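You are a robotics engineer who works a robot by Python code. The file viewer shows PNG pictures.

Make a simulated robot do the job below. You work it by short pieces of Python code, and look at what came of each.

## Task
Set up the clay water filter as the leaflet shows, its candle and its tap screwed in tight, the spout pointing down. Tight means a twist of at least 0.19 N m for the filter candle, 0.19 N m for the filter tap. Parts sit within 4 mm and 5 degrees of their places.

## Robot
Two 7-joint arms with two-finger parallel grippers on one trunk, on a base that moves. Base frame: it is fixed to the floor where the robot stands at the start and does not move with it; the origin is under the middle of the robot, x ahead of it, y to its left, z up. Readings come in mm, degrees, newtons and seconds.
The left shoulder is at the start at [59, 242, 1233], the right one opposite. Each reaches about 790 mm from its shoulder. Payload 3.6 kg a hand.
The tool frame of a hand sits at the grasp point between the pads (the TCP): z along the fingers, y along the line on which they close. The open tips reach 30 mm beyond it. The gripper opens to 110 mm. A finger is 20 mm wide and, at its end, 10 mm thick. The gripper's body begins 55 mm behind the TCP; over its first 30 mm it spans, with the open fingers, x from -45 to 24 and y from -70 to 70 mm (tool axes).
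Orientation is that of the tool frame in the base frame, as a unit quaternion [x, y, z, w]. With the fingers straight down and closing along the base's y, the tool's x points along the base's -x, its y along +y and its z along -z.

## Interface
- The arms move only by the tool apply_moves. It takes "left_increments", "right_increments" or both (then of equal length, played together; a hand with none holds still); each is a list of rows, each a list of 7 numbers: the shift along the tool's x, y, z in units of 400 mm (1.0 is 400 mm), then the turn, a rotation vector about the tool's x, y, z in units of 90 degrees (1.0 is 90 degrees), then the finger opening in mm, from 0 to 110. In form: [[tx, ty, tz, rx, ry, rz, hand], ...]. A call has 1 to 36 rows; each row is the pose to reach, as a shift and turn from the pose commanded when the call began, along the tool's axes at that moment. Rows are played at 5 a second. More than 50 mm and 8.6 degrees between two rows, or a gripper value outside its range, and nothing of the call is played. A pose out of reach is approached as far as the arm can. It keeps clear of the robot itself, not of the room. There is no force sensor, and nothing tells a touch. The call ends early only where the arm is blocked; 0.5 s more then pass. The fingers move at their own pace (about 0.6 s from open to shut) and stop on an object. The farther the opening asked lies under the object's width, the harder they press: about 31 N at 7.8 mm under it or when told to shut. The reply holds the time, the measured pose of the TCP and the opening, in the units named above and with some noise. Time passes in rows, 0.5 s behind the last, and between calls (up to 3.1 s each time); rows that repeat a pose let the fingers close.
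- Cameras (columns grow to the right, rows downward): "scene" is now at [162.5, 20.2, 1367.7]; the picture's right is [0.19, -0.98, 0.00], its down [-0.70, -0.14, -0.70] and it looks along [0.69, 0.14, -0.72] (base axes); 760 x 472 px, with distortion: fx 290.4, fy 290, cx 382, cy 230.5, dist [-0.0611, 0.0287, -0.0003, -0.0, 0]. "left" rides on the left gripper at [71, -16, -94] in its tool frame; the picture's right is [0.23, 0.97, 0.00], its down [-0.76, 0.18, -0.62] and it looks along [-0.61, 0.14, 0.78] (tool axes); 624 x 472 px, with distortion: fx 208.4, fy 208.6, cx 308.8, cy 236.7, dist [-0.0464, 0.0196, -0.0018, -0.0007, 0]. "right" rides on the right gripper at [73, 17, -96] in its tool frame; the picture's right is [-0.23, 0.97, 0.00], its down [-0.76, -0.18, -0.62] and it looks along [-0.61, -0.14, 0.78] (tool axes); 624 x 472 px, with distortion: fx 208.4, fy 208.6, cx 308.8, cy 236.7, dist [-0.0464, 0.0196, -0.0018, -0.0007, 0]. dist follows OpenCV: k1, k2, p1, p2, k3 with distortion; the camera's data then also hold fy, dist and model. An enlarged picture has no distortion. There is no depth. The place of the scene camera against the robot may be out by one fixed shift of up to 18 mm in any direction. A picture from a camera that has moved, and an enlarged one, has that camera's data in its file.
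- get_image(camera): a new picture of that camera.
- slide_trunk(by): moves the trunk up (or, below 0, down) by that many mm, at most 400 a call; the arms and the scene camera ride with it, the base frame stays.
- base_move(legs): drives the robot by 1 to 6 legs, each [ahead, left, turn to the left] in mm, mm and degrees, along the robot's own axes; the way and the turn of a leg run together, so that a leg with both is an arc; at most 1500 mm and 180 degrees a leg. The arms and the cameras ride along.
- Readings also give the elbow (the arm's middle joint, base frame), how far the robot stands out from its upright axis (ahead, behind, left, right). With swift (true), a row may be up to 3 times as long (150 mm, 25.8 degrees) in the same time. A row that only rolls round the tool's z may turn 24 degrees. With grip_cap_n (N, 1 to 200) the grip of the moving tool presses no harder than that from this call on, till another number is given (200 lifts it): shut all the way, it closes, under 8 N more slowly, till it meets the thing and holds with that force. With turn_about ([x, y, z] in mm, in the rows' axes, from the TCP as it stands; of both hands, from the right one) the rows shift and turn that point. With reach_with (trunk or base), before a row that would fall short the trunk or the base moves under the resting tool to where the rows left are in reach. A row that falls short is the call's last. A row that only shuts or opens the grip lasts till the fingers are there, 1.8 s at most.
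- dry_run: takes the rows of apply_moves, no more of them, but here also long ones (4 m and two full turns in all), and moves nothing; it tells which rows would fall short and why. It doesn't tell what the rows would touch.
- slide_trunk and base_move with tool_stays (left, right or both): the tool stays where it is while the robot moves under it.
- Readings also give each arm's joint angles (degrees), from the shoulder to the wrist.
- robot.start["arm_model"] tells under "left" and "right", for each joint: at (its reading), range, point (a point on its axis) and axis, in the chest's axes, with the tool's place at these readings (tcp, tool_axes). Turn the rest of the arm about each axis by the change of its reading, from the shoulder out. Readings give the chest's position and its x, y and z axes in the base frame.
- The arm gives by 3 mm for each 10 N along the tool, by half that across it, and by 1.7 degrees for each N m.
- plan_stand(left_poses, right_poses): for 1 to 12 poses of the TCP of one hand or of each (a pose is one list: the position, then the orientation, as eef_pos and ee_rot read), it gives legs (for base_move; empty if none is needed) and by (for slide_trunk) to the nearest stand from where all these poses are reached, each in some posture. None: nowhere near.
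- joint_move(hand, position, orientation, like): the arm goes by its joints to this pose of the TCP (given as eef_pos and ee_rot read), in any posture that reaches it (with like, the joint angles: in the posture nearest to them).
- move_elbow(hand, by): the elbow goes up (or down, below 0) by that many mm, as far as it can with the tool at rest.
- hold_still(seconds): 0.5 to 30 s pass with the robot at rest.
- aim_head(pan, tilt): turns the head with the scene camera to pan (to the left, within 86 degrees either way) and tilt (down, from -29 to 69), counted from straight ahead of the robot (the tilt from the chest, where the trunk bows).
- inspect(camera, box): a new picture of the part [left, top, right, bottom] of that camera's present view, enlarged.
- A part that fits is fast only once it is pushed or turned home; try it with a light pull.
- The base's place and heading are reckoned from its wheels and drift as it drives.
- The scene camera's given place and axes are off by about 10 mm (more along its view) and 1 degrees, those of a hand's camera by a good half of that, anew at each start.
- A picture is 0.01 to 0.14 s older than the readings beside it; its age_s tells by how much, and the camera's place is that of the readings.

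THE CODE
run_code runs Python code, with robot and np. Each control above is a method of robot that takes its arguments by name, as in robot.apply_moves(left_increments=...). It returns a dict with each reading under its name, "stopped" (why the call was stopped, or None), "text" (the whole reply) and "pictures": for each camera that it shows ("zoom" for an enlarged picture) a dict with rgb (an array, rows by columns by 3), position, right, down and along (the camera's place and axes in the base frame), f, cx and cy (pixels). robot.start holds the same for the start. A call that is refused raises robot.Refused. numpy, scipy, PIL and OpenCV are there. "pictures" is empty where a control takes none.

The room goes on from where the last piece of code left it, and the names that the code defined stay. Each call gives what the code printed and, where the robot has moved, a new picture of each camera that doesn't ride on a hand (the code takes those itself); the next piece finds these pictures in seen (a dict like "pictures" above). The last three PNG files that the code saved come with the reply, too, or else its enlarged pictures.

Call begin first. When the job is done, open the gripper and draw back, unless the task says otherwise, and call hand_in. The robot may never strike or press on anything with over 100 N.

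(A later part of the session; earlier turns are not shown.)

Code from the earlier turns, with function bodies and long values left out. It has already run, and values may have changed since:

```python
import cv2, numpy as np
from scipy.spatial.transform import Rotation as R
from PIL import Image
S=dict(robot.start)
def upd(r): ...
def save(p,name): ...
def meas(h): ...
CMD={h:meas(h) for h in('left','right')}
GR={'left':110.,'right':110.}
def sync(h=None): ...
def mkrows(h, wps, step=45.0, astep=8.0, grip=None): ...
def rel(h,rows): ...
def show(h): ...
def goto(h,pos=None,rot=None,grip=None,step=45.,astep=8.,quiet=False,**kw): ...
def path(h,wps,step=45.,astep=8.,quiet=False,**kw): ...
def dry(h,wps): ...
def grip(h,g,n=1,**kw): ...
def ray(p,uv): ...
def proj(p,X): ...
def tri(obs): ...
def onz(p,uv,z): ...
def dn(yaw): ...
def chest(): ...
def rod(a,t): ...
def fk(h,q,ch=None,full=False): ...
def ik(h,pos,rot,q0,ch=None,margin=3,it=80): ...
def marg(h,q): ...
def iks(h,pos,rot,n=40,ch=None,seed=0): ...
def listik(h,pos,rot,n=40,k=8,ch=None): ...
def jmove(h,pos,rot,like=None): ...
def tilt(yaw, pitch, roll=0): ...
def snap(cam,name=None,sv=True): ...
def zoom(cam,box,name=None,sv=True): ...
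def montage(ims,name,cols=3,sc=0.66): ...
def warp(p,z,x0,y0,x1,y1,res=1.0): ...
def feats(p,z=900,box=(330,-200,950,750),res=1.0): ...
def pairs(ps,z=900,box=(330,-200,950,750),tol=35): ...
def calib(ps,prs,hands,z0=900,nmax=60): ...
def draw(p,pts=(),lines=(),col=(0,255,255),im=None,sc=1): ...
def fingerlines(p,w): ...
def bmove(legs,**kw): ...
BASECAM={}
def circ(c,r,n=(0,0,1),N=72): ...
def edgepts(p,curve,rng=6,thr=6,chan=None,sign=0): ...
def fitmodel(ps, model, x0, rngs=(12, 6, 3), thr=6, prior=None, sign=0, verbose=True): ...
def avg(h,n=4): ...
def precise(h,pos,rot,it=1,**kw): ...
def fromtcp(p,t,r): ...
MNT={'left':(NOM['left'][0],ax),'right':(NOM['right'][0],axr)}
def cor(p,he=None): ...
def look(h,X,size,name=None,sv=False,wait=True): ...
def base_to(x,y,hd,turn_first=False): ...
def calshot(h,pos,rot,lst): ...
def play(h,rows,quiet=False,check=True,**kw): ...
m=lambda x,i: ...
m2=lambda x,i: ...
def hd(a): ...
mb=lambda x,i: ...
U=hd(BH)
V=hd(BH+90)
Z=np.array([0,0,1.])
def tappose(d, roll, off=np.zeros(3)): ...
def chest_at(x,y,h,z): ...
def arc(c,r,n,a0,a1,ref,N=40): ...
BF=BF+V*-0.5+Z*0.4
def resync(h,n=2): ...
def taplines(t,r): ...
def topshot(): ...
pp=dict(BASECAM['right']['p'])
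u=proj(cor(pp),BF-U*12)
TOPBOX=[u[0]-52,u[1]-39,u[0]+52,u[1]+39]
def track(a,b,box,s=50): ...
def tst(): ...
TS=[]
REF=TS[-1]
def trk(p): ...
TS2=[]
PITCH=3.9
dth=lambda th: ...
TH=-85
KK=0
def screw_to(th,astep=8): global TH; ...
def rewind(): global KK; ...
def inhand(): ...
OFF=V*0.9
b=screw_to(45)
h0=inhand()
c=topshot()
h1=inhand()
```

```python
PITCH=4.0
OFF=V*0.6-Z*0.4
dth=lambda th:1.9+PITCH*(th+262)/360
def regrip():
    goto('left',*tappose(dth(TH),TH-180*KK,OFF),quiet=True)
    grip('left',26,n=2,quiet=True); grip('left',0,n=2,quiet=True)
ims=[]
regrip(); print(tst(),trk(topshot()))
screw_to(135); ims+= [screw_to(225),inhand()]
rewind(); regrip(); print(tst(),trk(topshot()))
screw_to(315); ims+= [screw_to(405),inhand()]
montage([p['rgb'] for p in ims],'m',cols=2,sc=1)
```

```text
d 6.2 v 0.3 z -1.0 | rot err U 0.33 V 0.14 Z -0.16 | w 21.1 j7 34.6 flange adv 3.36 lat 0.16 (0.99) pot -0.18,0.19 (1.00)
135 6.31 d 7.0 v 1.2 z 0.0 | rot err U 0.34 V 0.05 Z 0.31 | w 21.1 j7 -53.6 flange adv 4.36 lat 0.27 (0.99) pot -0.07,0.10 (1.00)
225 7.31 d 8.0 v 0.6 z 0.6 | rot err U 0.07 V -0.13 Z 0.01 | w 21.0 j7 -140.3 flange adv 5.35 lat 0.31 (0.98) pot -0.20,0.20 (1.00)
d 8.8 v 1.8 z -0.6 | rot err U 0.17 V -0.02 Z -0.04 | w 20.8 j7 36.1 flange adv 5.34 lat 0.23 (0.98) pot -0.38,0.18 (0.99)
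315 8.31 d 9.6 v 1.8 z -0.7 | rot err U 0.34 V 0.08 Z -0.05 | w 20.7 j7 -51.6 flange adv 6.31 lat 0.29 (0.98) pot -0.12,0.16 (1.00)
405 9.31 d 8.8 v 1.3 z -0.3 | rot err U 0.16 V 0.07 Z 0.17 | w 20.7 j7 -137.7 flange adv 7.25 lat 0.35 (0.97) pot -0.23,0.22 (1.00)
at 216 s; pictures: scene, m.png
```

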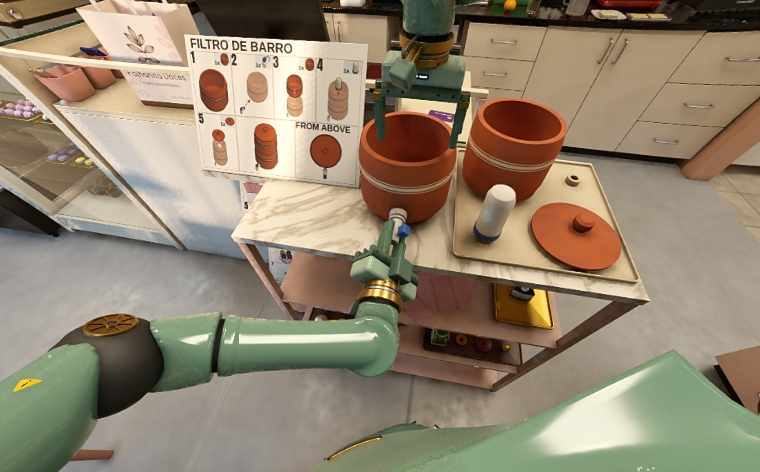

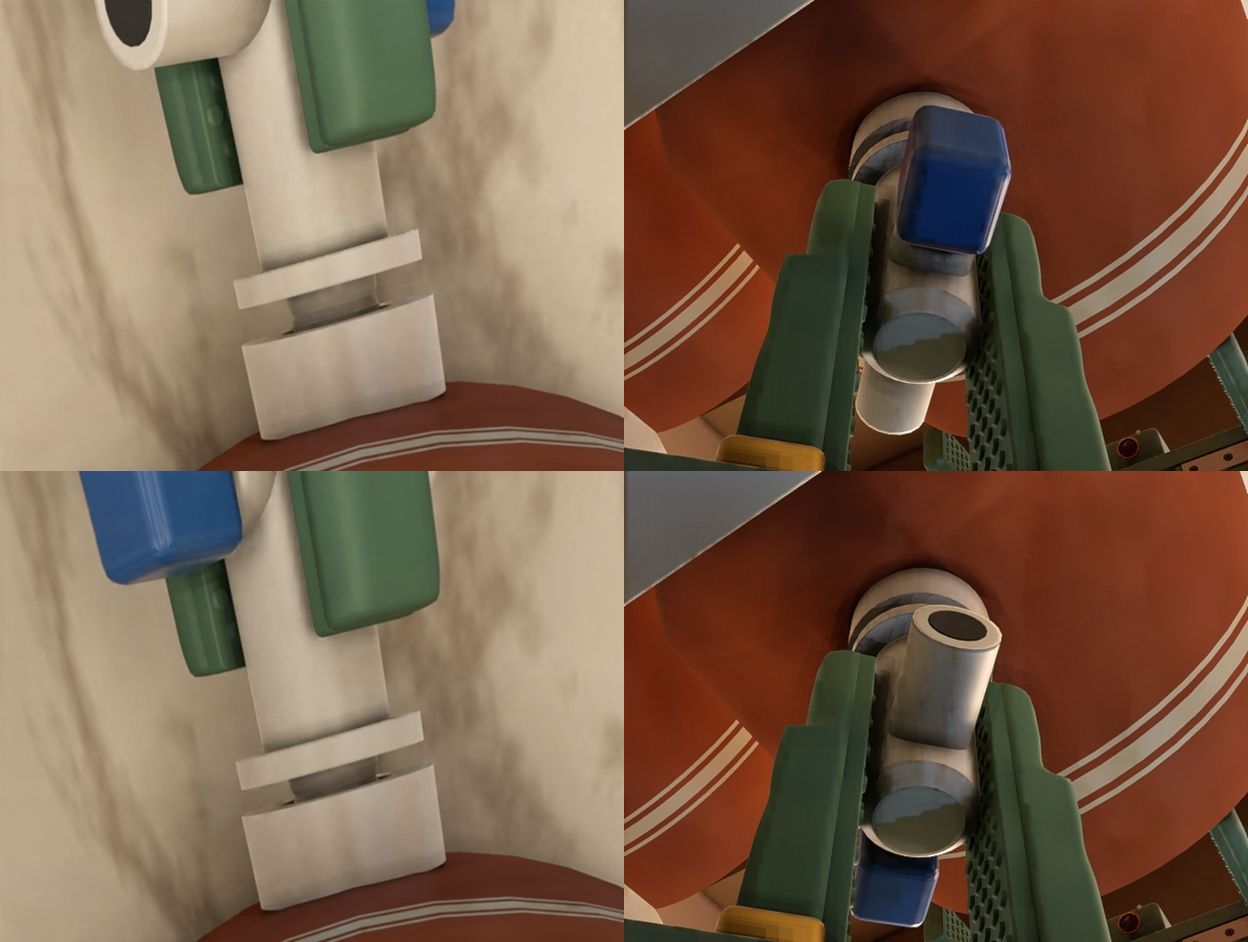

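```python
rewind(); regrip(); print(tst(),trk(topshot()))
screw_to(495); ims=[screw_to(585),inhand()]
g=look('right',BF-U*2,52,wait=False); ims.append(g)
rewind(); regrip(); print(tst(),trk(topshot())); ims.append(inhand())
montage([p['rgb'] for p in ims],'m',cols=2,sc=1); print(g['f'],(BF-g['position'])@g['along'])
```

```text
d 9.1 v 1.7 z -0.6 | rot err U -0.06 V -0.01 Z -0.13 | w 20.8 j7 38.2 flange adv 7.25 lat 0.46 (0.96) pot -0.53,0.29 (1.00)
495 10.31 d 11.4 v 0.6 z -0.4 | rot err U 0.08 V -0.14 Z -0.07 | w 20.8 j7 -48.7 flange adv 8.22 lat 0.47 (0.96) pot -0.19,0.32 (1.00)
585 11.31 d 11.6 v -0.3 z 0.4 | rot err U 0.37 V 0.07 Z -0.20 | w 20.8 j7 -133.3 flange adv 9.08 lat 0.44 (0.94) pot -0.33,0.43 (1.00)
d 11.6 v 1.1 z -0.5 | rot err U 0.07 V 0.15 Z -0.06 | w 20.9 j7 39.9 flange adv 9.18 lat 0.44 (0.93) pot -0.64,0.07 (1.00)
2420.7 211.2216160238109
at 240 s; pictures: scene, m.png
```

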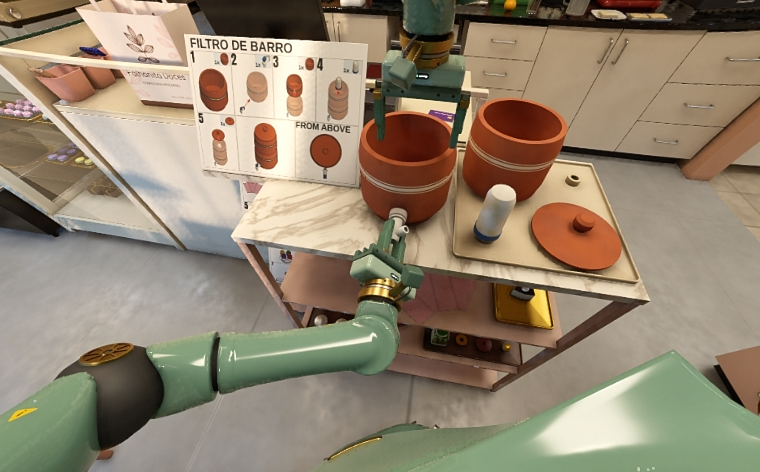

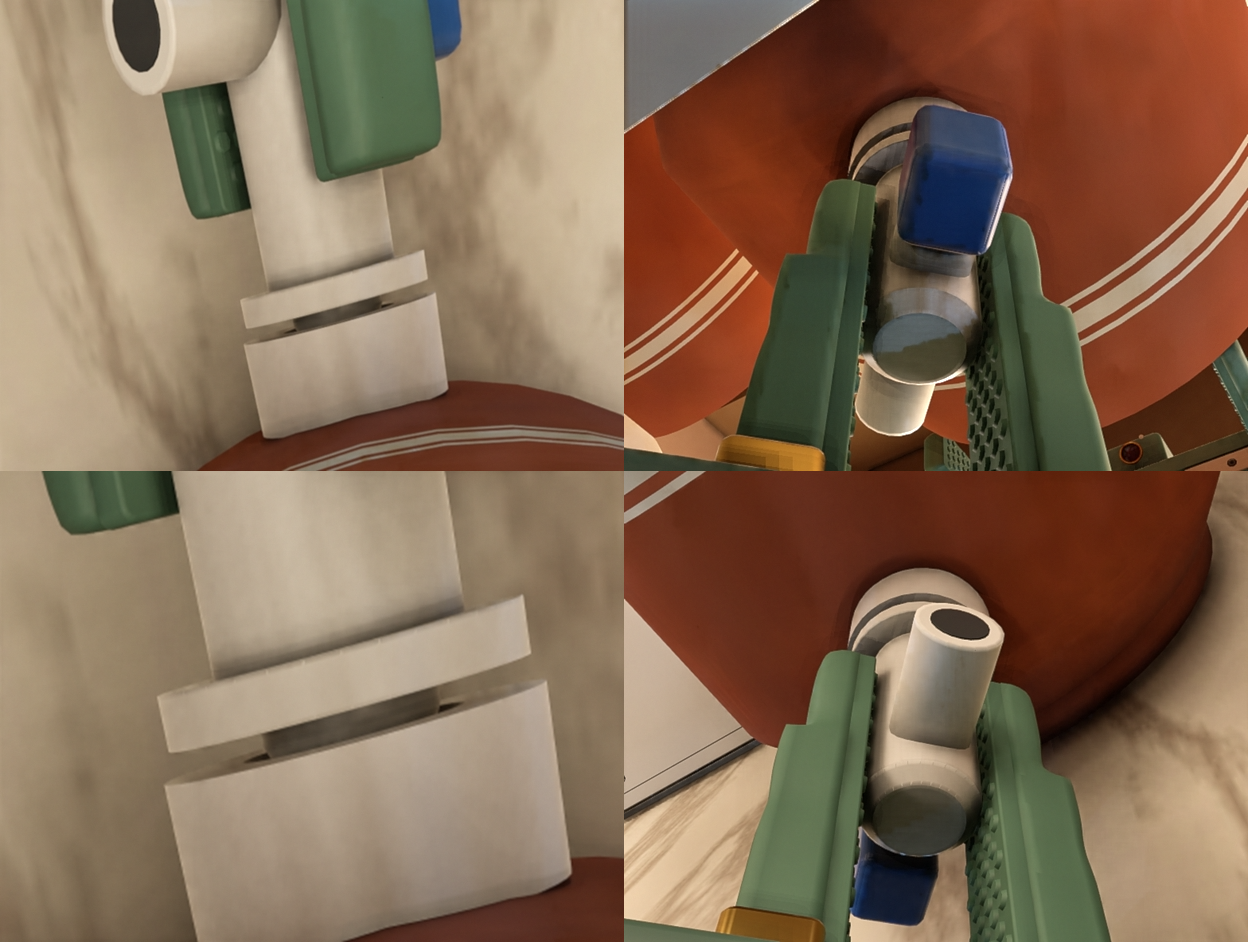

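```python
def mouth(p):
    g=cv2.GaussianBlur(p['rgb'].astype(float).mean(2),(0,0),1)
    sub=g[125:185,280:390]
    ring=np.percentile(sub,85); m=(sub<0.55*ring).astype(np.uint8)
    n,lab,st,ce=cv2.connectedComponentsWithStats(m)
    best=[k for k in range(1,n) if 700<st[k,4]<2200 and st[k,0]>0 and st[k,1]>0 and st[k,0]+st[k,2]<110 and st[k,1]+st[k,3]<60]
    return (ce[best[0]]+[280,125]).round(1) if best else None
H0=inhand(); print(mouth(H0),mouth(h0))
LOG=[]
for th in(620,650,675,690,702,712,720):
    p=screw_to(th,astep=5); h=inhand(); LOG.append((th,p,h)); m_=mouth(h); print('   mouth',m_)
    if m_ is not None and abs(m_[0]-mouth(H0)[0])>8: break
g=look('right',BF-U*2,52,wait=False)
montage([LOG[0][2]['rgb'],LOG[-1][2]['rgb'],LOG[-1][1]['rgb'],g['rgb']],'m',cols=2,sc=1)
```

```text
[335.6 153. ] [331.3 155.6]
620 11.7 d 12.0 v 1.5 z -0.1 | rot err U -0.14 V 0.19 Z 0.15 | w 20.9 j7 6.3 flange adv 9.56 lat 0.46 (0.93) pot -0.12,0.24 (1.00)
   mouth [335.5 153. ]
650 12.03 d 11.8 v 1.9 z -0.5 | rot err U 0.19 V 0.04 Z 0.30 | w 20.9 j7 -22.4 flange adv 9.86 lat 0.45 (0.92) pot 0.07,0.30 (1.00)
   mouth [335.4 153.1]
675 12.31 d 12.0 v 1.6 z -0.2 | rot err U 0.03 V -0.12 Z 0.20 | w 20.9 j7 -46.0 flange adv 10.09 lat 0.48 (0.93) pot -0.23,0.22 (1.00)
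   mouth [335.3 153.2]
690 12.48 d 12.1 v 1.3 z 0.0 | rot err U -0.13 V -0.20 Z 0.13 | w 20.9 j7 -59.7 flange adv 10.26 lat 0.56 (0.92) pot -0.92,0.00 (1.00)
   mouth [335.3 153.2]
702 12.61 d 12.2 v 1.2 z 0.1 | rot err U 0.24 V -0.16 Z 0.11 | w 20.8 j7 -70.8 flange adv 10.37 lat 0.60 (0.90) pot -0.99,0.00 (1.00)
   mouth [335.2 153.1]
712 12.72 d 12.8 v 0.2 z 0.2 | rot err U 0.26 V -0.24 Z -0.10 | w 20.8 j7 -80.3 flange adv 10.51 lat 0.56 (0.89) pot -0.86,0.10 (1.00)
   mouth [335.  153.4]
720 12.81 d 12.8 v 0.3 z 0.0 | rot err U 0.18 V -0.14 Z 0.17 | w 20.8 j7 -87.9 flange adv 10.59 lat 0.56 (0.88) pot -0.65,-0.18 (1.00)
   mouth [335.  153.7]
at 251 s; pictures: scene, m.png
```

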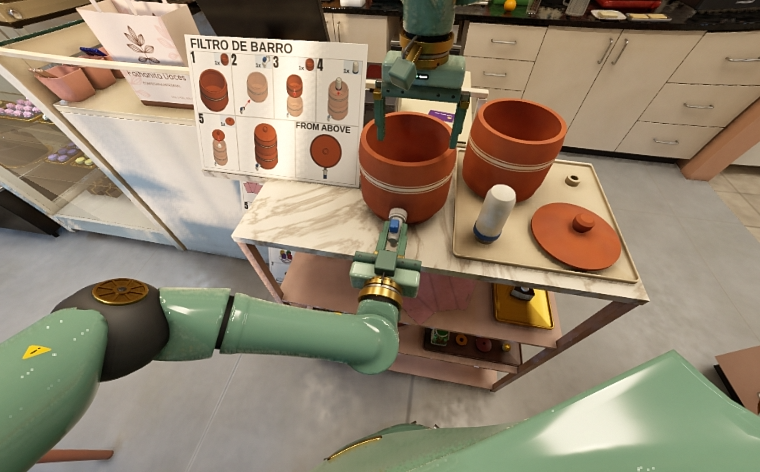

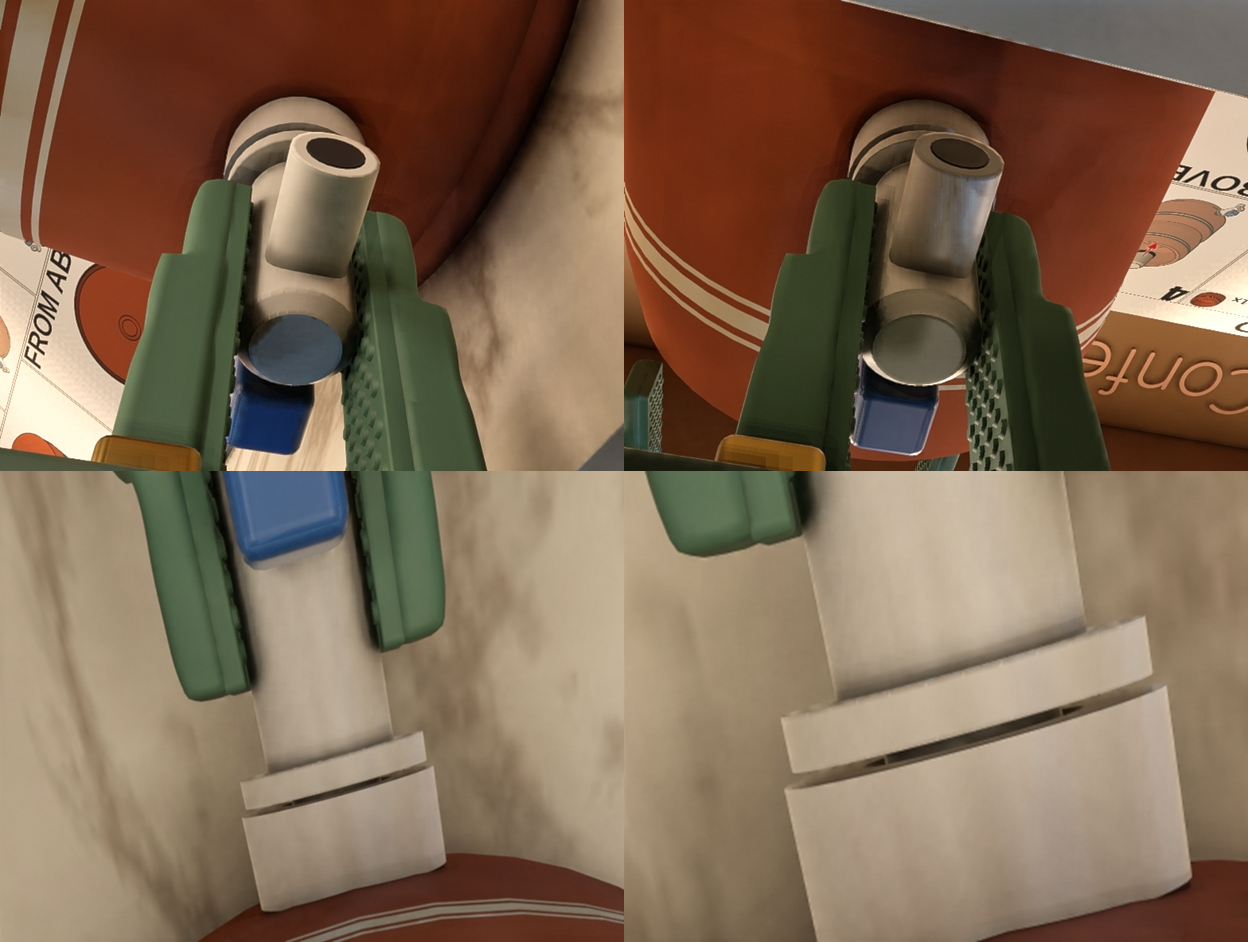

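```python
for th in(728,740,755,770,782):
    p=screw_to(th,astep=5); h=inhand(); LOG.append((th,p,h)); m_=mouth(h); print('   mouth',m_)
    if m_ is None or abs(m_[0]-mouth(H0)[0])>4: break
g=look('right',BF-U*2,52,wait=False)
montage([LOG[-1][2]['rgb'],g['rgb']],'m',cols=2,sc=1)
```

```text
728 12.9 d 12.9 v 0.1 z 0.1 | rot err U -0.05 V -0.15 Z 0.04 | w 20.8 j7 -95.8 flange adv 10.64 lat 0.46 (0.86) pot -0.52,0.11 (1.00)
   mouth [335.  153.8]
740 13.03 d 13.0 v -0.0 z -0.0 | rot err U 0.22 V -0.19 Z 0.07 | w 20.8 j7 -108.0 flange adv 10.71 lat 0.43 (0.86) pot -0.80,-0.10 (1.00)
   mouth [334.8 153.6]
755 13.2 d 13.1 v -0.3 z -0.1 | rot err U 0.13 V -0.12 Z -0.15 | w 20.9 j7 -123.1 flange adv 10.84 lat 0.55 (0.86) pot -0.82,-0.14 (1.00)
   mouth [335.  153.5]
770 13.37 d 12.2 v -0.5 z 0.9 | rot err U 0.01 V -0.14 Z -0.01 | w 20.9 j7 -137.1 flange adv 10.94 lat 0.63 (0.85) pot -0.26,0.20 (1.00)
   mouth [335.2 153.3]
782 13.5 d 12.3 v -0.7 z 0.6 | rot err U 0.13 V -0.03 Z -0.13 | w 20.8 j7 -148.3 flange adv 11.06 lat 0.59 (0.83) pot -0.10,0.31 (1.00)
   mouth [335.2 153.2]
at 258 s; pictures: scene, m.png
```

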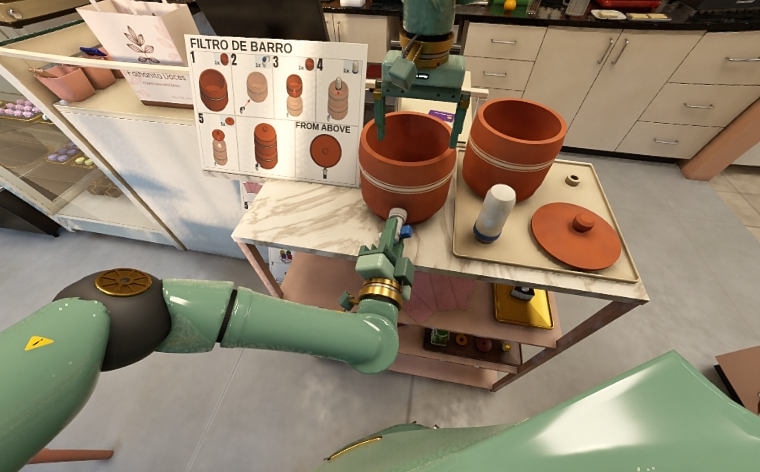

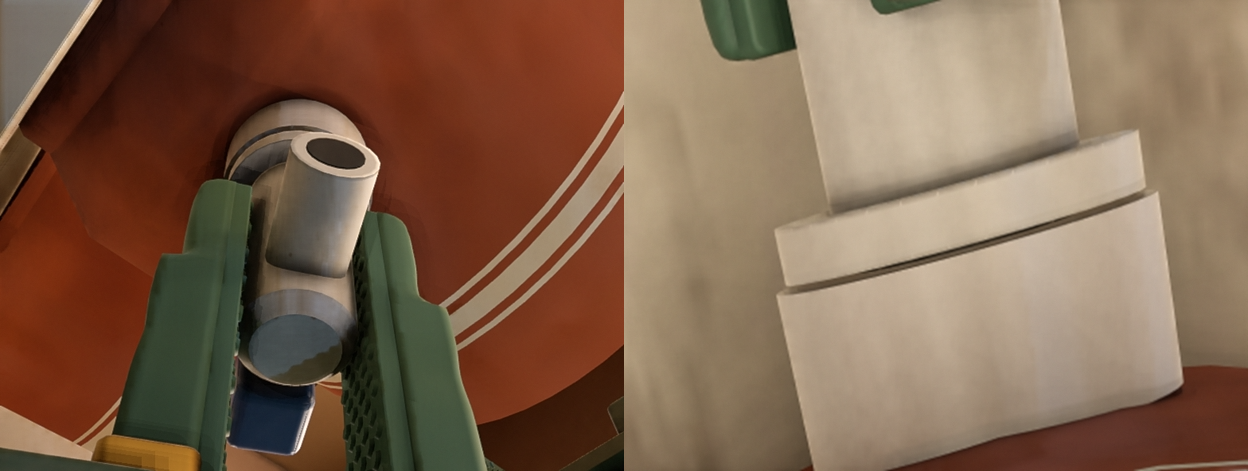

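```python
def blue(p):
    im=p['rgb'].astype(float)[90:270,250:420]; m=(im[...,2]>im[...,0]*1.5+8)&(im[...,2]>30)
    n,lab,st,ce=cv2.connectedComponentsWithStats(m.astype(np.uint8)); k=1+np.argmax(st[1:,4])
    ys,xs=np.nonzero(lab==k); sel=(ys>40)&(ys<110)
    rows=[(xs[ys==y].min()+xs[ys==y].max())/2 for y in range(45,105) if (ys==y).any()]
    return round(float(np.mean(rows))+250,1)
rewind(); regrip(); print(tst(),trk(topshot())); H1=inhand(); b0=blue(H1); print(b0)
for th in range(790,900,8):
    p=screw_to(th,astep=4); h=inhand(); LOG.append((th,p,h)); m_=blue(h); print('   blue',m_)
    if abs(m_-b0)>4: break
g=look('right',BF-U*2,52,wait=False)
montage([H1['rgb'],LOG[-1][2]['rgb'],LOG[-1][1]['rgb'],g['rgb']],'m',cols=2,sc=1)
```

```text
d 13.5 v 1.7 z -0.9 | rot err U 0.05 V 0.23 Z 0.22 | w 20.8 j7 23.6 flange adv 11.06 lat 0.57 (0.86) pot -0.23,0.11 (1.00)
335.2
790 13.59 d 13.6 v 1.7 z -0.9 | rot err U -0.33 V 0.15 Z 0.15 | w 20.8 j7 16.6 flange adv 11.11 lat 0.69 (0.85) pot -0.21,0.15 (1.00)
   blue 335.2
798 13.68 d 14.5 v -0.1 z -1.5 | rot err U -0.16 V 0.12 Z 0.20 | w 20.8 j7 8.6 flange adv 11.21 lat 0.57 (0.84) pot -0.15,0.24 (1.00)
   blue 334.6
806 13.77 d 14.5 v -0.1 z -1.4 | rot err U -0.34 V 0.10 Z 0.21 | w 20.8 j7 1.1 flange adv 11.34 lat 0.57 (0.83) pot -0.08,0.20 (1.00)
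   blue 334.7
814 13.86 d 14.0 v 1.8 z 0.0 | rot err U -0.53 V -0.04 Z 0.28 | w 20.7 j7 -6.0 flange adv 11.42 lat 0.66 (0.82) pot -0.04,0.15 (1.00)
   blue 324.8
at 272 s; pictures: scene, m.png
```

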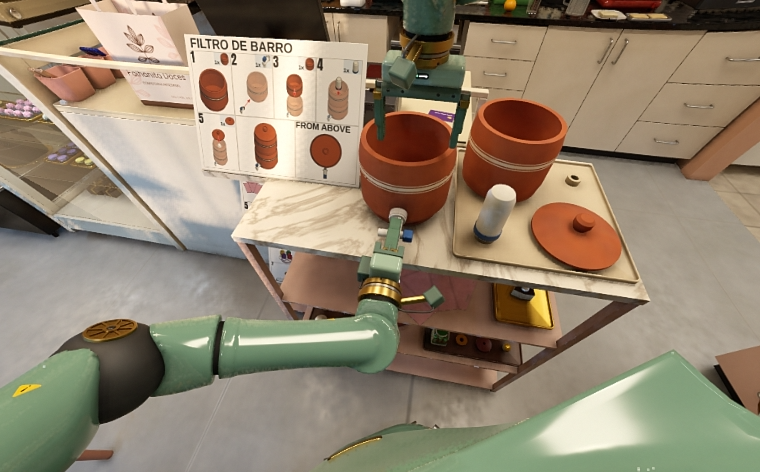

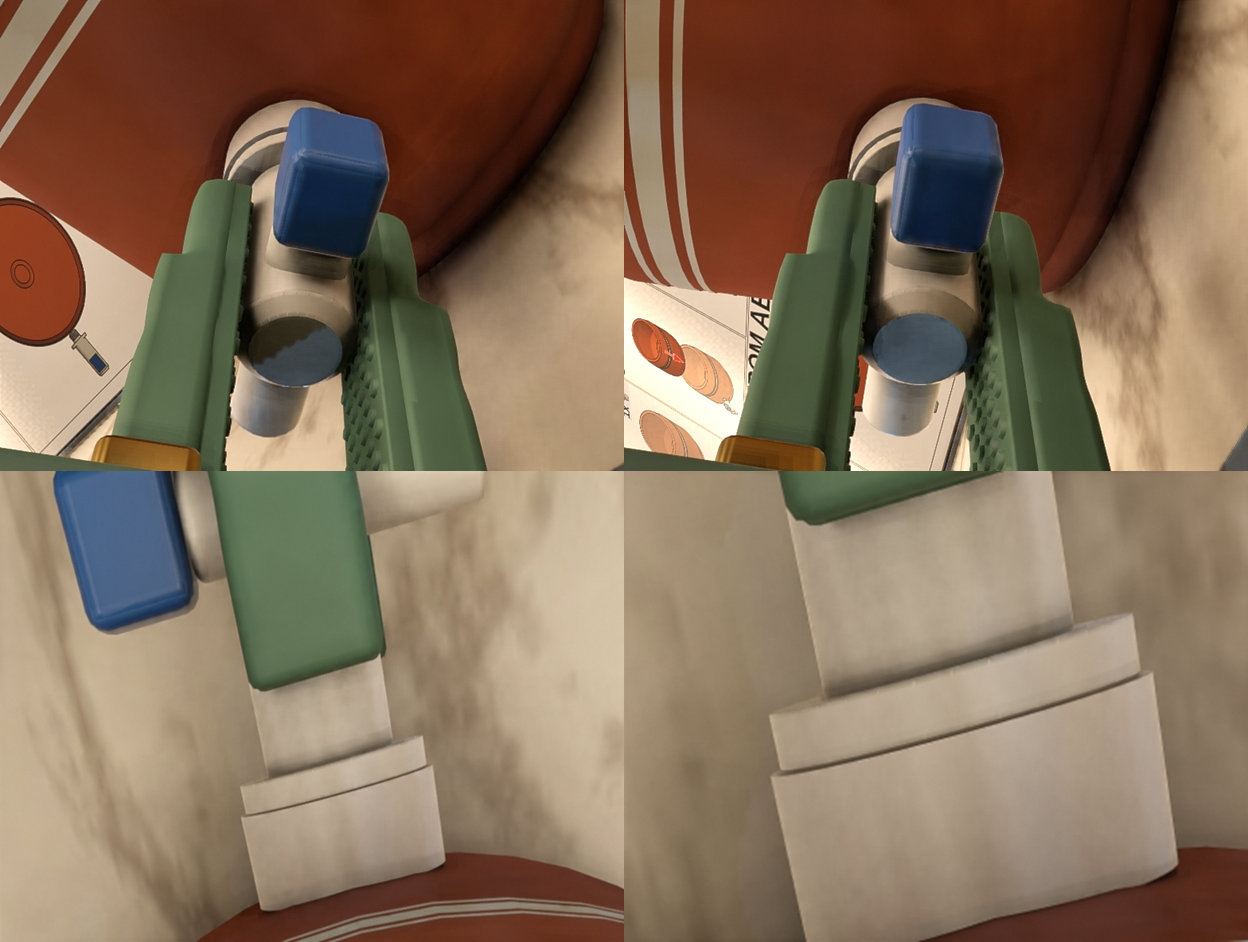

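```python
def wide(h): 
    return zoom(h,[0,0,624,472],sv=False)
def relrot(a,b,mask=None,vis=None):
    # camera rotation between two pictures from tracked background points; returns rotvec (deg) in camera axes
    ga=cv2.cvtColor(a['rgb'],cv2.COLOR_RGB2GRAY); gb=cv2.cvtColor(b['rgb'],cv2.COLOR_RGB2GRAY)
    pts=cv2.goodFeaturesToTrack(ga,400,0.01,6,mask=mask)
    q,st,er=cv2.calcOpticalFlowPyrLK(ga,gb,pts,None,winSize=(17,17),maxLevel=3,criteria=(3,50,1e-3))
    ok=st.ravel()>0; A=pts.reshape(-1,2)[ok]; B=q.reshape(-1,2)[ok]
    M=np.stack([a['right'],a['down'],a['along']],1); Mb=np.stack([b['right'],b['down'],b['along']],1)
    va=ray(a,A)@M; vb=ray(b,B)@Mb; w=np.ones(len(va))
    for i in range(8):
        Rr=R.align_vectors(va,vb,weights=w)[0]; e=np.linalg.norm(Rr.apply(vb)-va,axis=1)*a['f']; w=1/(1+(e/0.25)**2)
    if vis:
        im=a['rgb'].copy()
        for x,y,ww in zip(A,B,w): cv2.line(im,tuple(int(v) for v in x),tuple(int(v) for v in x+(y-x)*10),(0,255,0) if ww>.4 else (255,0,0),1); cv2.circle(im,tuple(int(v) for v in x),1,(0,255,255))
        Image.fromarray(im).save(vis)
    return np.degrees(Rr.as_rotvec()),int((w>.4).sum())
def toolrot(h,a,b,**kw):
    rv,n=relrot(a,b,**kw); return (rv@MNT[h][1]).round(3),n
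MASK={}
for h in('left','right'):
    m=np.full((472,624),255,np.uint8)
    poly=np.array([[0,472],[0,440],[95,290],[110,245],[200,170],[420,170],[520,260],[560,330],[624,440],[624,472]])
    cv2.fillPoly(m,[poly],0); MASK[h]=m
upd(robot.hold_still(seconds=0.5)); wa=snap('left'); wa2=snap('left'); print(tst())
grip('left',30,n=3,quiet=True); upd(robot.hold_still(seconds=0.5)); wb=snap('left'); h=inhand(); print(tst(),blue(h))
print(toolrot('left',wa,wa2,mask=MASK['left']))
print(toolrot('left',wa,wb,mask=MASK['left'],vis='v.png'))
```

```text
d 14.0 v 1.8 z 0.0 | rot err U -0.53 V -0.04 Z 0.28 | w 20.7 j7 -6.0
d 14.8 v 1.8 z -1.4 | rot err U -0.08 V 0.02 Z 0.28 | w 29.9 j7 -6.3 313.0
(array([ 0., -0.,  0.]), 227)
(array([-0.16 ,  0.065,  0.46 ]), 124)
at 274 s; pictures: scene, v.png
```

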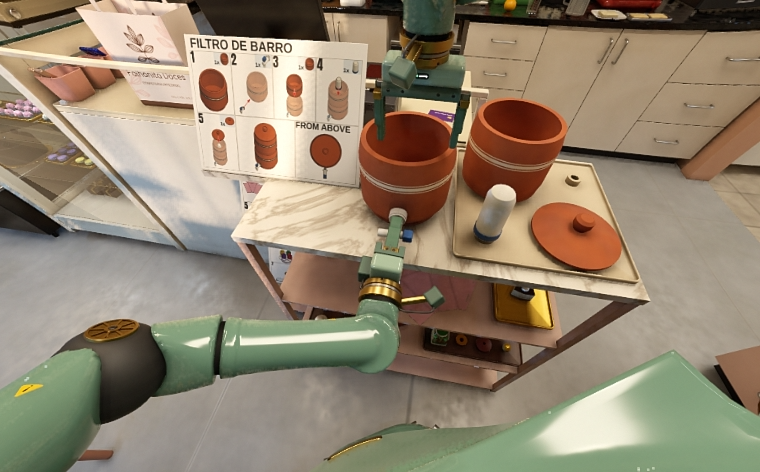

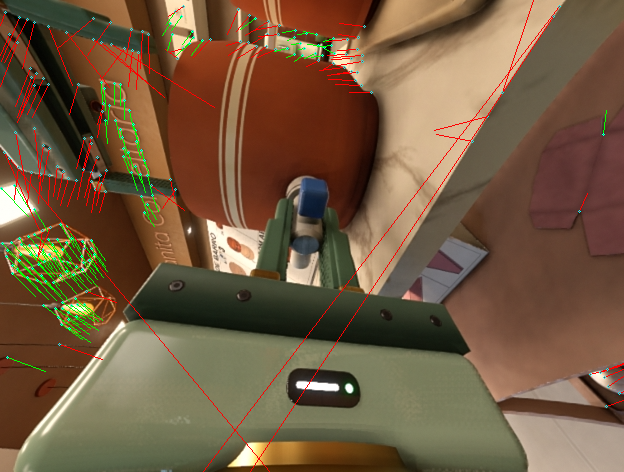

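```python
def rewind(sgn=1):
    global KK
    grip('left',36,n=3,quiet=True)
    goto('left',*tappose(dth(TH)-48,TH-180*KK,OFF),step=20,quiet=True)
    KK+=sgn
    p,r=CMD['left']
    rows=[(p,r*R.from_euler('z',-a*sgn,degrees=True),36.) for a in np.linspace(0,180,13)[1:]]
    play('left',rows[:6],quiet=True); play('left',rows[6:],quiet=True)
    goto('left',*tappose(dth(TH),TH-180*KK,OFF),step=15,quiet=True)
OFF=V*0.6+Z*0.1
TH=810; regrip(); print(tst(),blue(inhand()))
screw_to(800,astep=3); print(blue(inhand()))
screw_to(720); print(blue(inhand()))
screw_to(670)
rewind(-1); regrip(); screw_to(580); print(mouth(inhand())); p=screw_to(490)
rewind(-1); regrip(); p=screw_to(310); h=inhand(); print(blue(h),KK)
montage([p['rgb'],h['rgb']],'m',cols=2,sc=1)
```

```text
d 14.2 v -0.0 z 0.6 | rot err U 0.24 V -0.09 Z 0.29 | w 20.7 j7 -3.1 333.2
800 13.7 d 14.1 v 0.1 z 0.3 | rot err U 0.21 V 0.14 Z 0.39 | w 20.7 j7 6.1 flange adv 11.29 lat 0.61 (0.85) pot -0.20,0.14 (1.00)
333.7
720 12.81 d 13.8 v 0.7 z -0.3 | rot err U -0.09 V 0.07 Z 0.08 | w 20.7 j7 83.8 flange adv 10.57 lat 0.52 (0.89) pot -0.81,-0.37 (1.00)
334.9
670 12.26 d 13.4 v 0.6 z -0.3 | rot err U -0.30 V 0.13 Z 0.05 | w 20.7 j7 132.5 flange adv 10.08 lat 0.53 (0.93) pot -0.19,0.09 (1.00)
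580 11.26 d 12.0 v 1.5 z -0.3 | rot err U -0.22 V -0.16 Z 0.15 | w 20.9 j7 43.2 flange adv 9.10 lat 0.38 (0.94) pot -0.71,-0.09 (1.00)
[333.1 159.9]
490 10.26 d 12.2 v 0.2 z 0.2 | rot err U -0.24 V -0.08 Z 0.16 | w 20.9 j7 130.8 flange adv 8.20 lat 0.35 (0.97) pot -0.25,0.20 (1.00)
310 8.26 d 9.1 v 0.4 z 0.1 | rot err U -0.18 V 0.04 Z 0.02 | w 21.0 j7 129.4 flange adv 6.20 lat 0.30 (0.98) pot -0.04,0.17 (1.00)
334.1 3
at 312 s; pictures: scene, m.png
```

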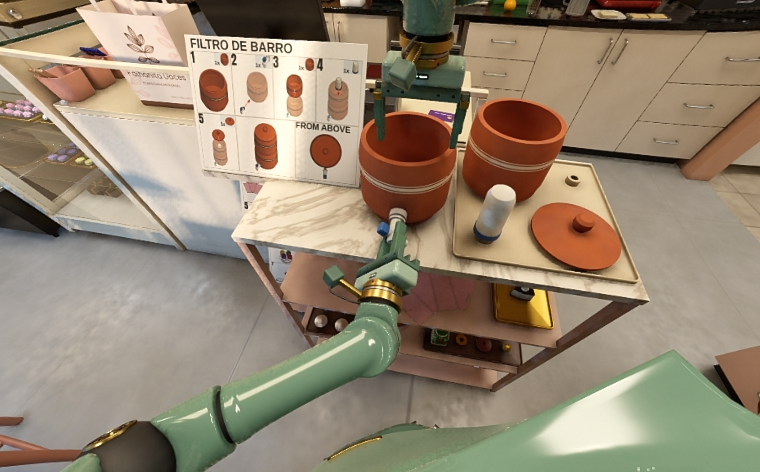

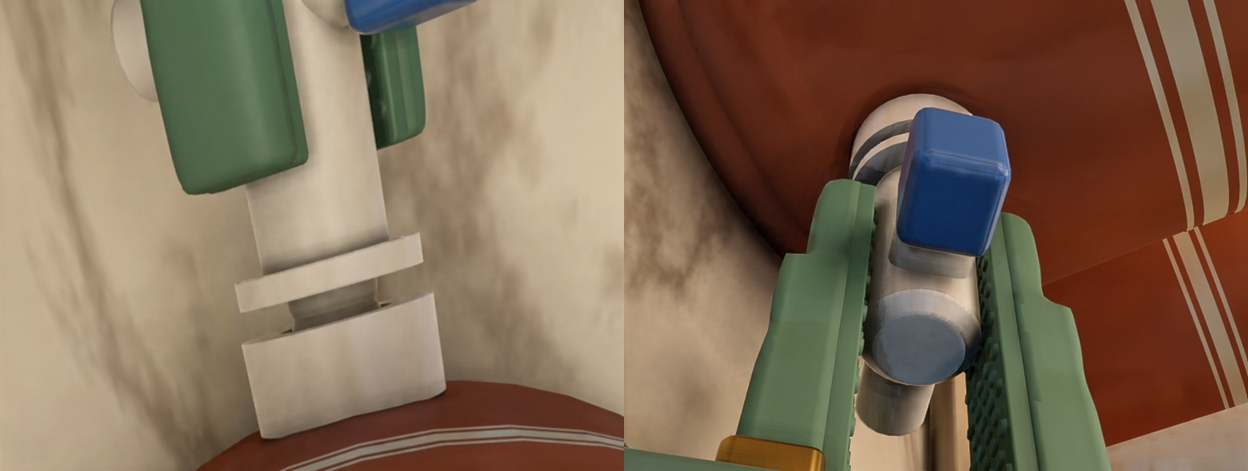

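```python
rewind(-1); regrip(); p=screw_to(130); print(mouth(inhand()))
rewind(-1); regrip(); p=screw_to(-50); print(blue(inhand()))
rewind(-1); regrip(); p=screw_to(-130); print(mouth(inhand()))
rewind(-1); upd(robot.hold_still(seconds=0.5)); h1=inhand(); regrip(); h=inhand(); print(blue(h),KK); print(tst(),trk(topshot()))
p2=screw_to(-220)
montage([p['rgb'],h1['rgb'],h['rgb'],p2['rgb']],'m',cols=2,sc=1)
```

```text
130 6.26 d 7.3 v -0.7 z -1.3 | rot err U 0.27 V -0.01 Z -0.20 | w 20.8 j7 128.1 flange adv 4.21 lat 0.34 (0.99) pot -0.17,0.54 (0.99)
[333.5 147.9]
-50 4.26 d 5.8 v 1.3 z -0.2 | rot err U 0.27 V -0.01 Z -0.20 | w 20.6 j7 127.3 flange adv 2.20 lat 0.19 (0.99) pot -0.14,0.48 (0.99)
333.8
-130 3.37 d 4.7 v 1.4 z -0.1 | rot err U -0.39 V 0.11 Z 0.12 | w 20.8 j7 27.2 flange adv 1.29 lat 0.17 (0.99) pot -0.40,0.28 (0.99)
[334.5 154.9]
333.0 -1
d 3.8 v -0.2 z -0.2 | rot err U -0.11 V -0.11 Z 0.10 | w 20.8 j7 -150.9 flange adv 1.30 lat 0.07 (0.99) pot -0.38,0.32 (0.99)
-220 2.37 d 3.1 v 1.1 z 0.5 | rot err U -0.02 V 0.02 Z 0.11 | w 20.8 j7 -62.5 flange adv 0.30 lat 0.03 (0.99) pot -0.20,0.33 (0.99)
at 364 s; pictures: scene, m.png
```

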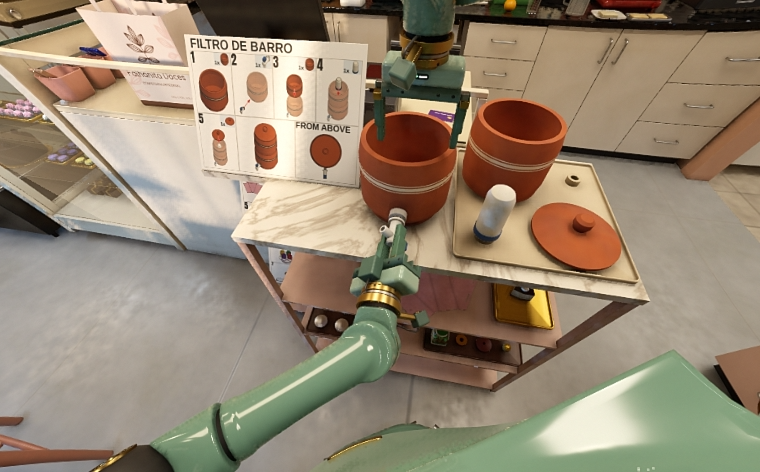

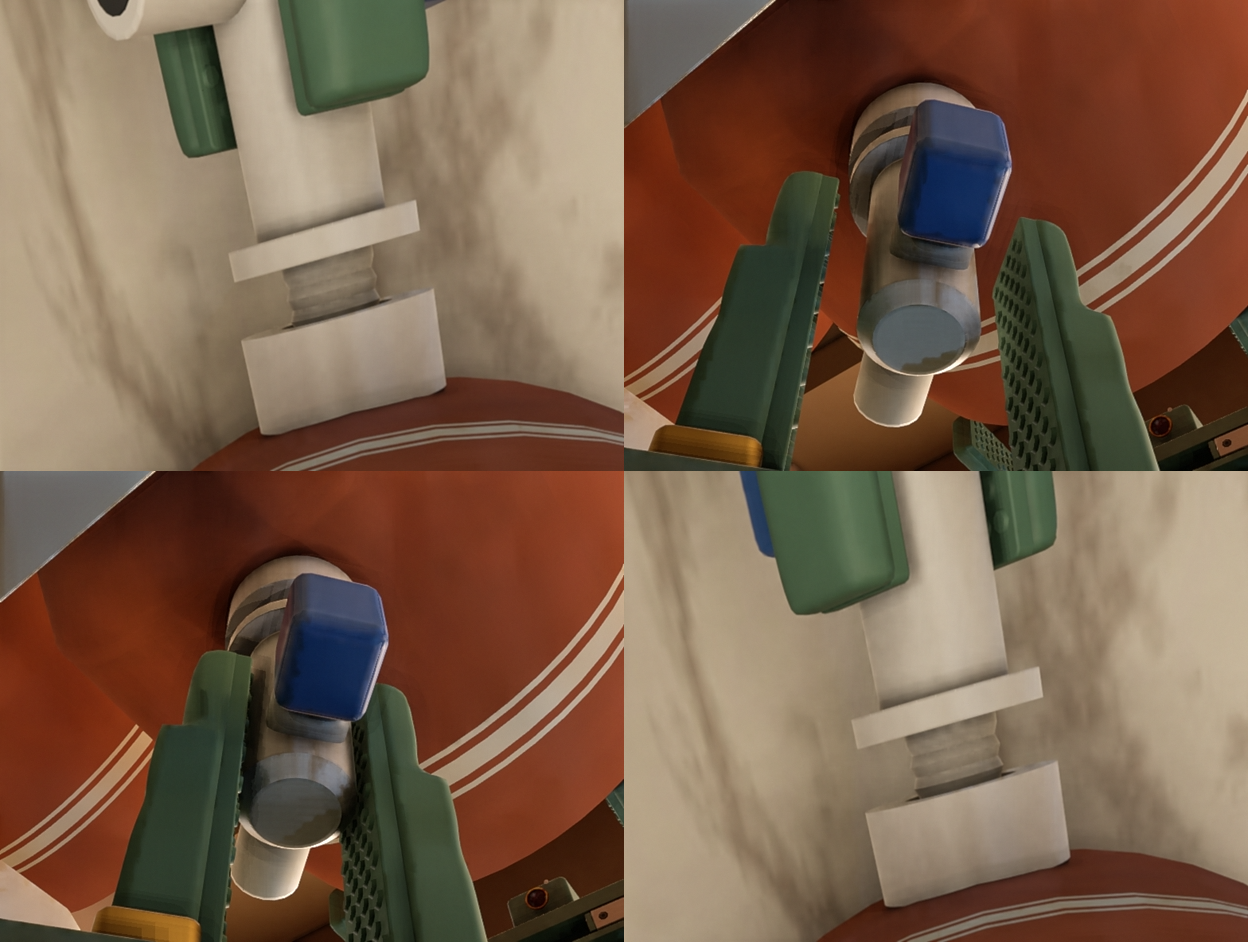

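```python
def at(th,d,astep=5):
    global TH
    goto('left',*tappose(d,th-180*KK,OFF),astep=astep,step=2,quiet=True); TH=th
    upd(robot.hold_still(seconds=0.5)); p=topshot(); print(th,round(d,2),tst(),trk(p)); return p
ims=[]
for th in(-240,-250,-258,-266,-274,-282,-292,-305,-320):
    ims.append(at(th,dth(th)-1.3))
montage([p['rgb'] for p in ims[-4:]],'m',cols=2,sc=1)
```

```text
-240 0.84 d 2.9 v 1.1 z 0.4 | rot err U 0.19 V -0.03 Z 0.08 | w 20.8 j7 -43.0 flange adv 0.03 lat 0.05 (1.00) pot -0.30,0.22 (0.99)
-250 0.73 d 2.8 v 1.2 z 0.2 | rot err U -0.04 V 0.05 Z 0.07 | w 20.8 j7 -33.1 flange adv -0.07 lat 0.09 (0.99) pot -0.31,0.20 (0.99)
-258 0.64 d 2.8 v 1.3 z 0.2 | rot err U -0.10 V 0.08 Z 0.22 | w 20.8 j7 -24.9 flange adv -0.18 lat 0.06 (0.99) pot -0.37,0.21 (0.99)
-266 0.56 d -0.8 v 0.4 z -0.2 | rot err U 0.25 V 0.18 Z 0.06 | w 20.8 j7 -17.6 flange adv -2.54 lat -0.39 (0.99) pot -0.14,0.32 (0.99)
-274 0.47 d 1.6 v 1.8 z -0.3 | rot err U -0.00 V 0.13 Z -0.13 | w 20.8 j7 -9.5 flange adv -1.99 lat -0.12 (0.99) pot -0.21,0.29 (0.99)
-282 0.38 d -0.2 v 0.9 z 1.1 | rot err U 0.13 V 0.06 Z -0.09 | w 20.8 j7 -1.6 flange adv -2.97 lat -0.14 (0.99) pot -0.30,0.28 (0.99)
-292 0.27 d 0.0 v 0.7 z 0.7 | rot err U 0.31 V 0.14 Z 0.06 | w 20.8 j7 8.0 flange adv -2.35 lat -0.05 (0.99) pot -0.24,0.24 (0.99)
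-305 0.12 d 1.3 v 0.9 z 0.3 | rot err U 0.34 V 0.13 Z 0.24 | w 20.8 j7 20.9 flange adv -1.96 lat -0.10 (0.99) pot -0.19,0.31 (1.00)
-320 -0.04 d 0.9 v 0.8 z -0.5 | rot err U 0.06 V 0.09 Z 0.07 | w 20.8 j7 36.3 flange adv -2.85 lat -0.06 (0.98) pot -0.27,0.33 (0.99)
at 377 s; pictures: scene, m.png
```

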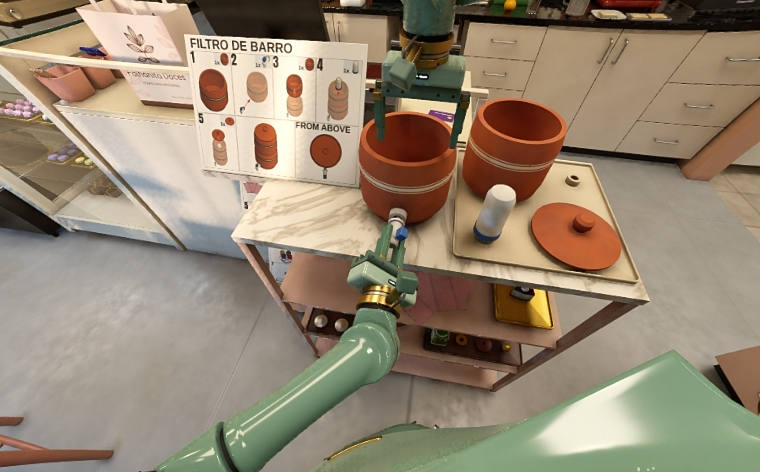

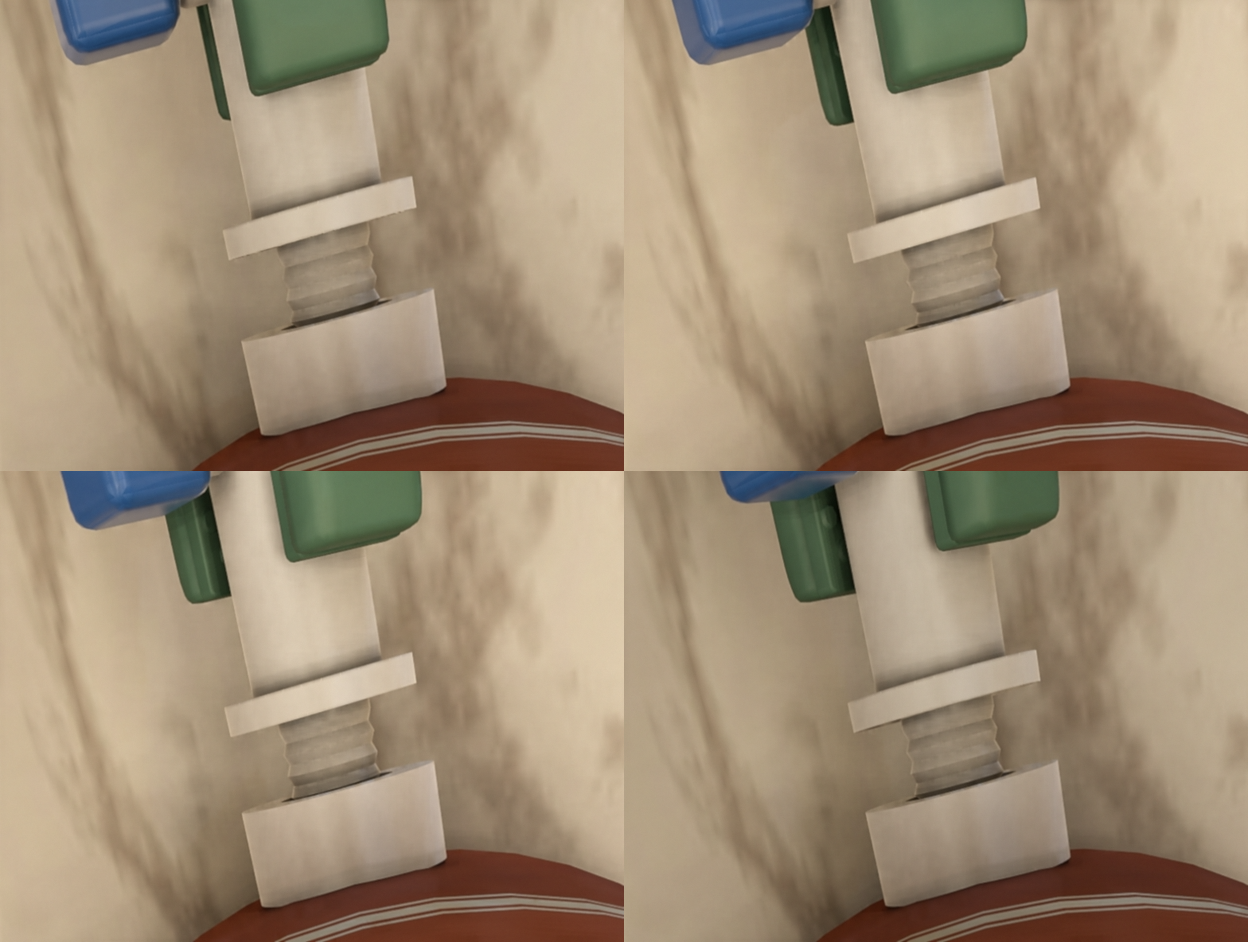

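```python
def backp(p,uv,z):
    c=cor(p); t,r=p['tcp']; o=r.inv().apply(c['position']-t); d=r.inv().apply(ray(c,uv)); return o+d*(z-o[2])/d[2]
e=backp(h0,(294,345),-4.5); mo=backp(h0,(331.3,155.6),6.8); print(e,mo,np.degrees(np.arctan2(mo[1]-e[1],mo[0]-e[0])))
at(-354,-2); at(-354,0,); at(-354,2); at(-354,3.5)
ims=[]
for th in(-344,-330,-300,-262):
    ims.append(at(th,3.0+4*(th+354)/360,astep=8))
montage([p['rgb'] for p in ims[-4:]],'m',cols=2,sc=1)
```

```text
[-0.371  0.516 -4.5  ] [30.41  -0.666  6.8  ] -2.1988462463469145
-354 -2 d -0.5 v -0.3 z -0.4 | rot err U 0.12 V 0.03 Z 0.06 | w 20.7 j7 69.5 flange adv -5.10 lat -0.15 (0.95) pot -0.25,0.36 (0.99)
-354 0 d 0.6 v -0.3 z -1.0 | rot err U 0.20 V 0.04 Z -0.02 | w 20.7 j7 69.8 flange adv -3.13 lat 0.11 (0.98) pot -0.24,0.35 (0.99)
-354 2 d 2.5 v -0.3 z -0.7 | rot err U 0.20 V 0.05 Z -0.18 | w 20.7 j7 70.0 flange adv -0.60 lat 0.31 (0.99) pot -0.25,0.36 (0.99)
-354 3.5 d 2.6 v -0.5 z -0.4 | rot err U 0.19 V 0.12 Z -0.00 | w 20.7 j7 69.7 flange adv -0.33 lat 0.07 (0.98) pot -0.16,0.27 (1.00)
-344 3.11 d 2.2 v -0.1 z -0.6 | rot err U -0.11 V 0.02 Z 0.03 | w 20.7 j7 60.1 flange adv -0.39 lat -0.27 (0.99) pot -0.14,0.26 (1.00)
-330 3.27 d 2.4 v 0.4 z -0.6 | rot err U 0.03 V 0.32 Z 0.25 | w 20.7 j7 45.6 flange adv 0.01 lat 0.07 (1.00) pot -0.08,0.21 (1.00)
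-300 3.6 d 2.0 v 0.6 z -1.4 | rot err U 0.09 V 0.17 Z 0.23 | w 20.7 j7 16.5 flange adv 0.35 lat 0.18 (0.99) pot -0.07,0.18 (1.00)
-262 4.02 d 2.4 v 0.6 z -0.8 | rot err U 0.11 V -0.16 Z 0.24 | w 20.7 j7 -21.0 flange adv 0.78 lat 0.01 (1.00) pot -0.07,0.27 (1.00)
at 388 s; pictures: scene, m.png
```

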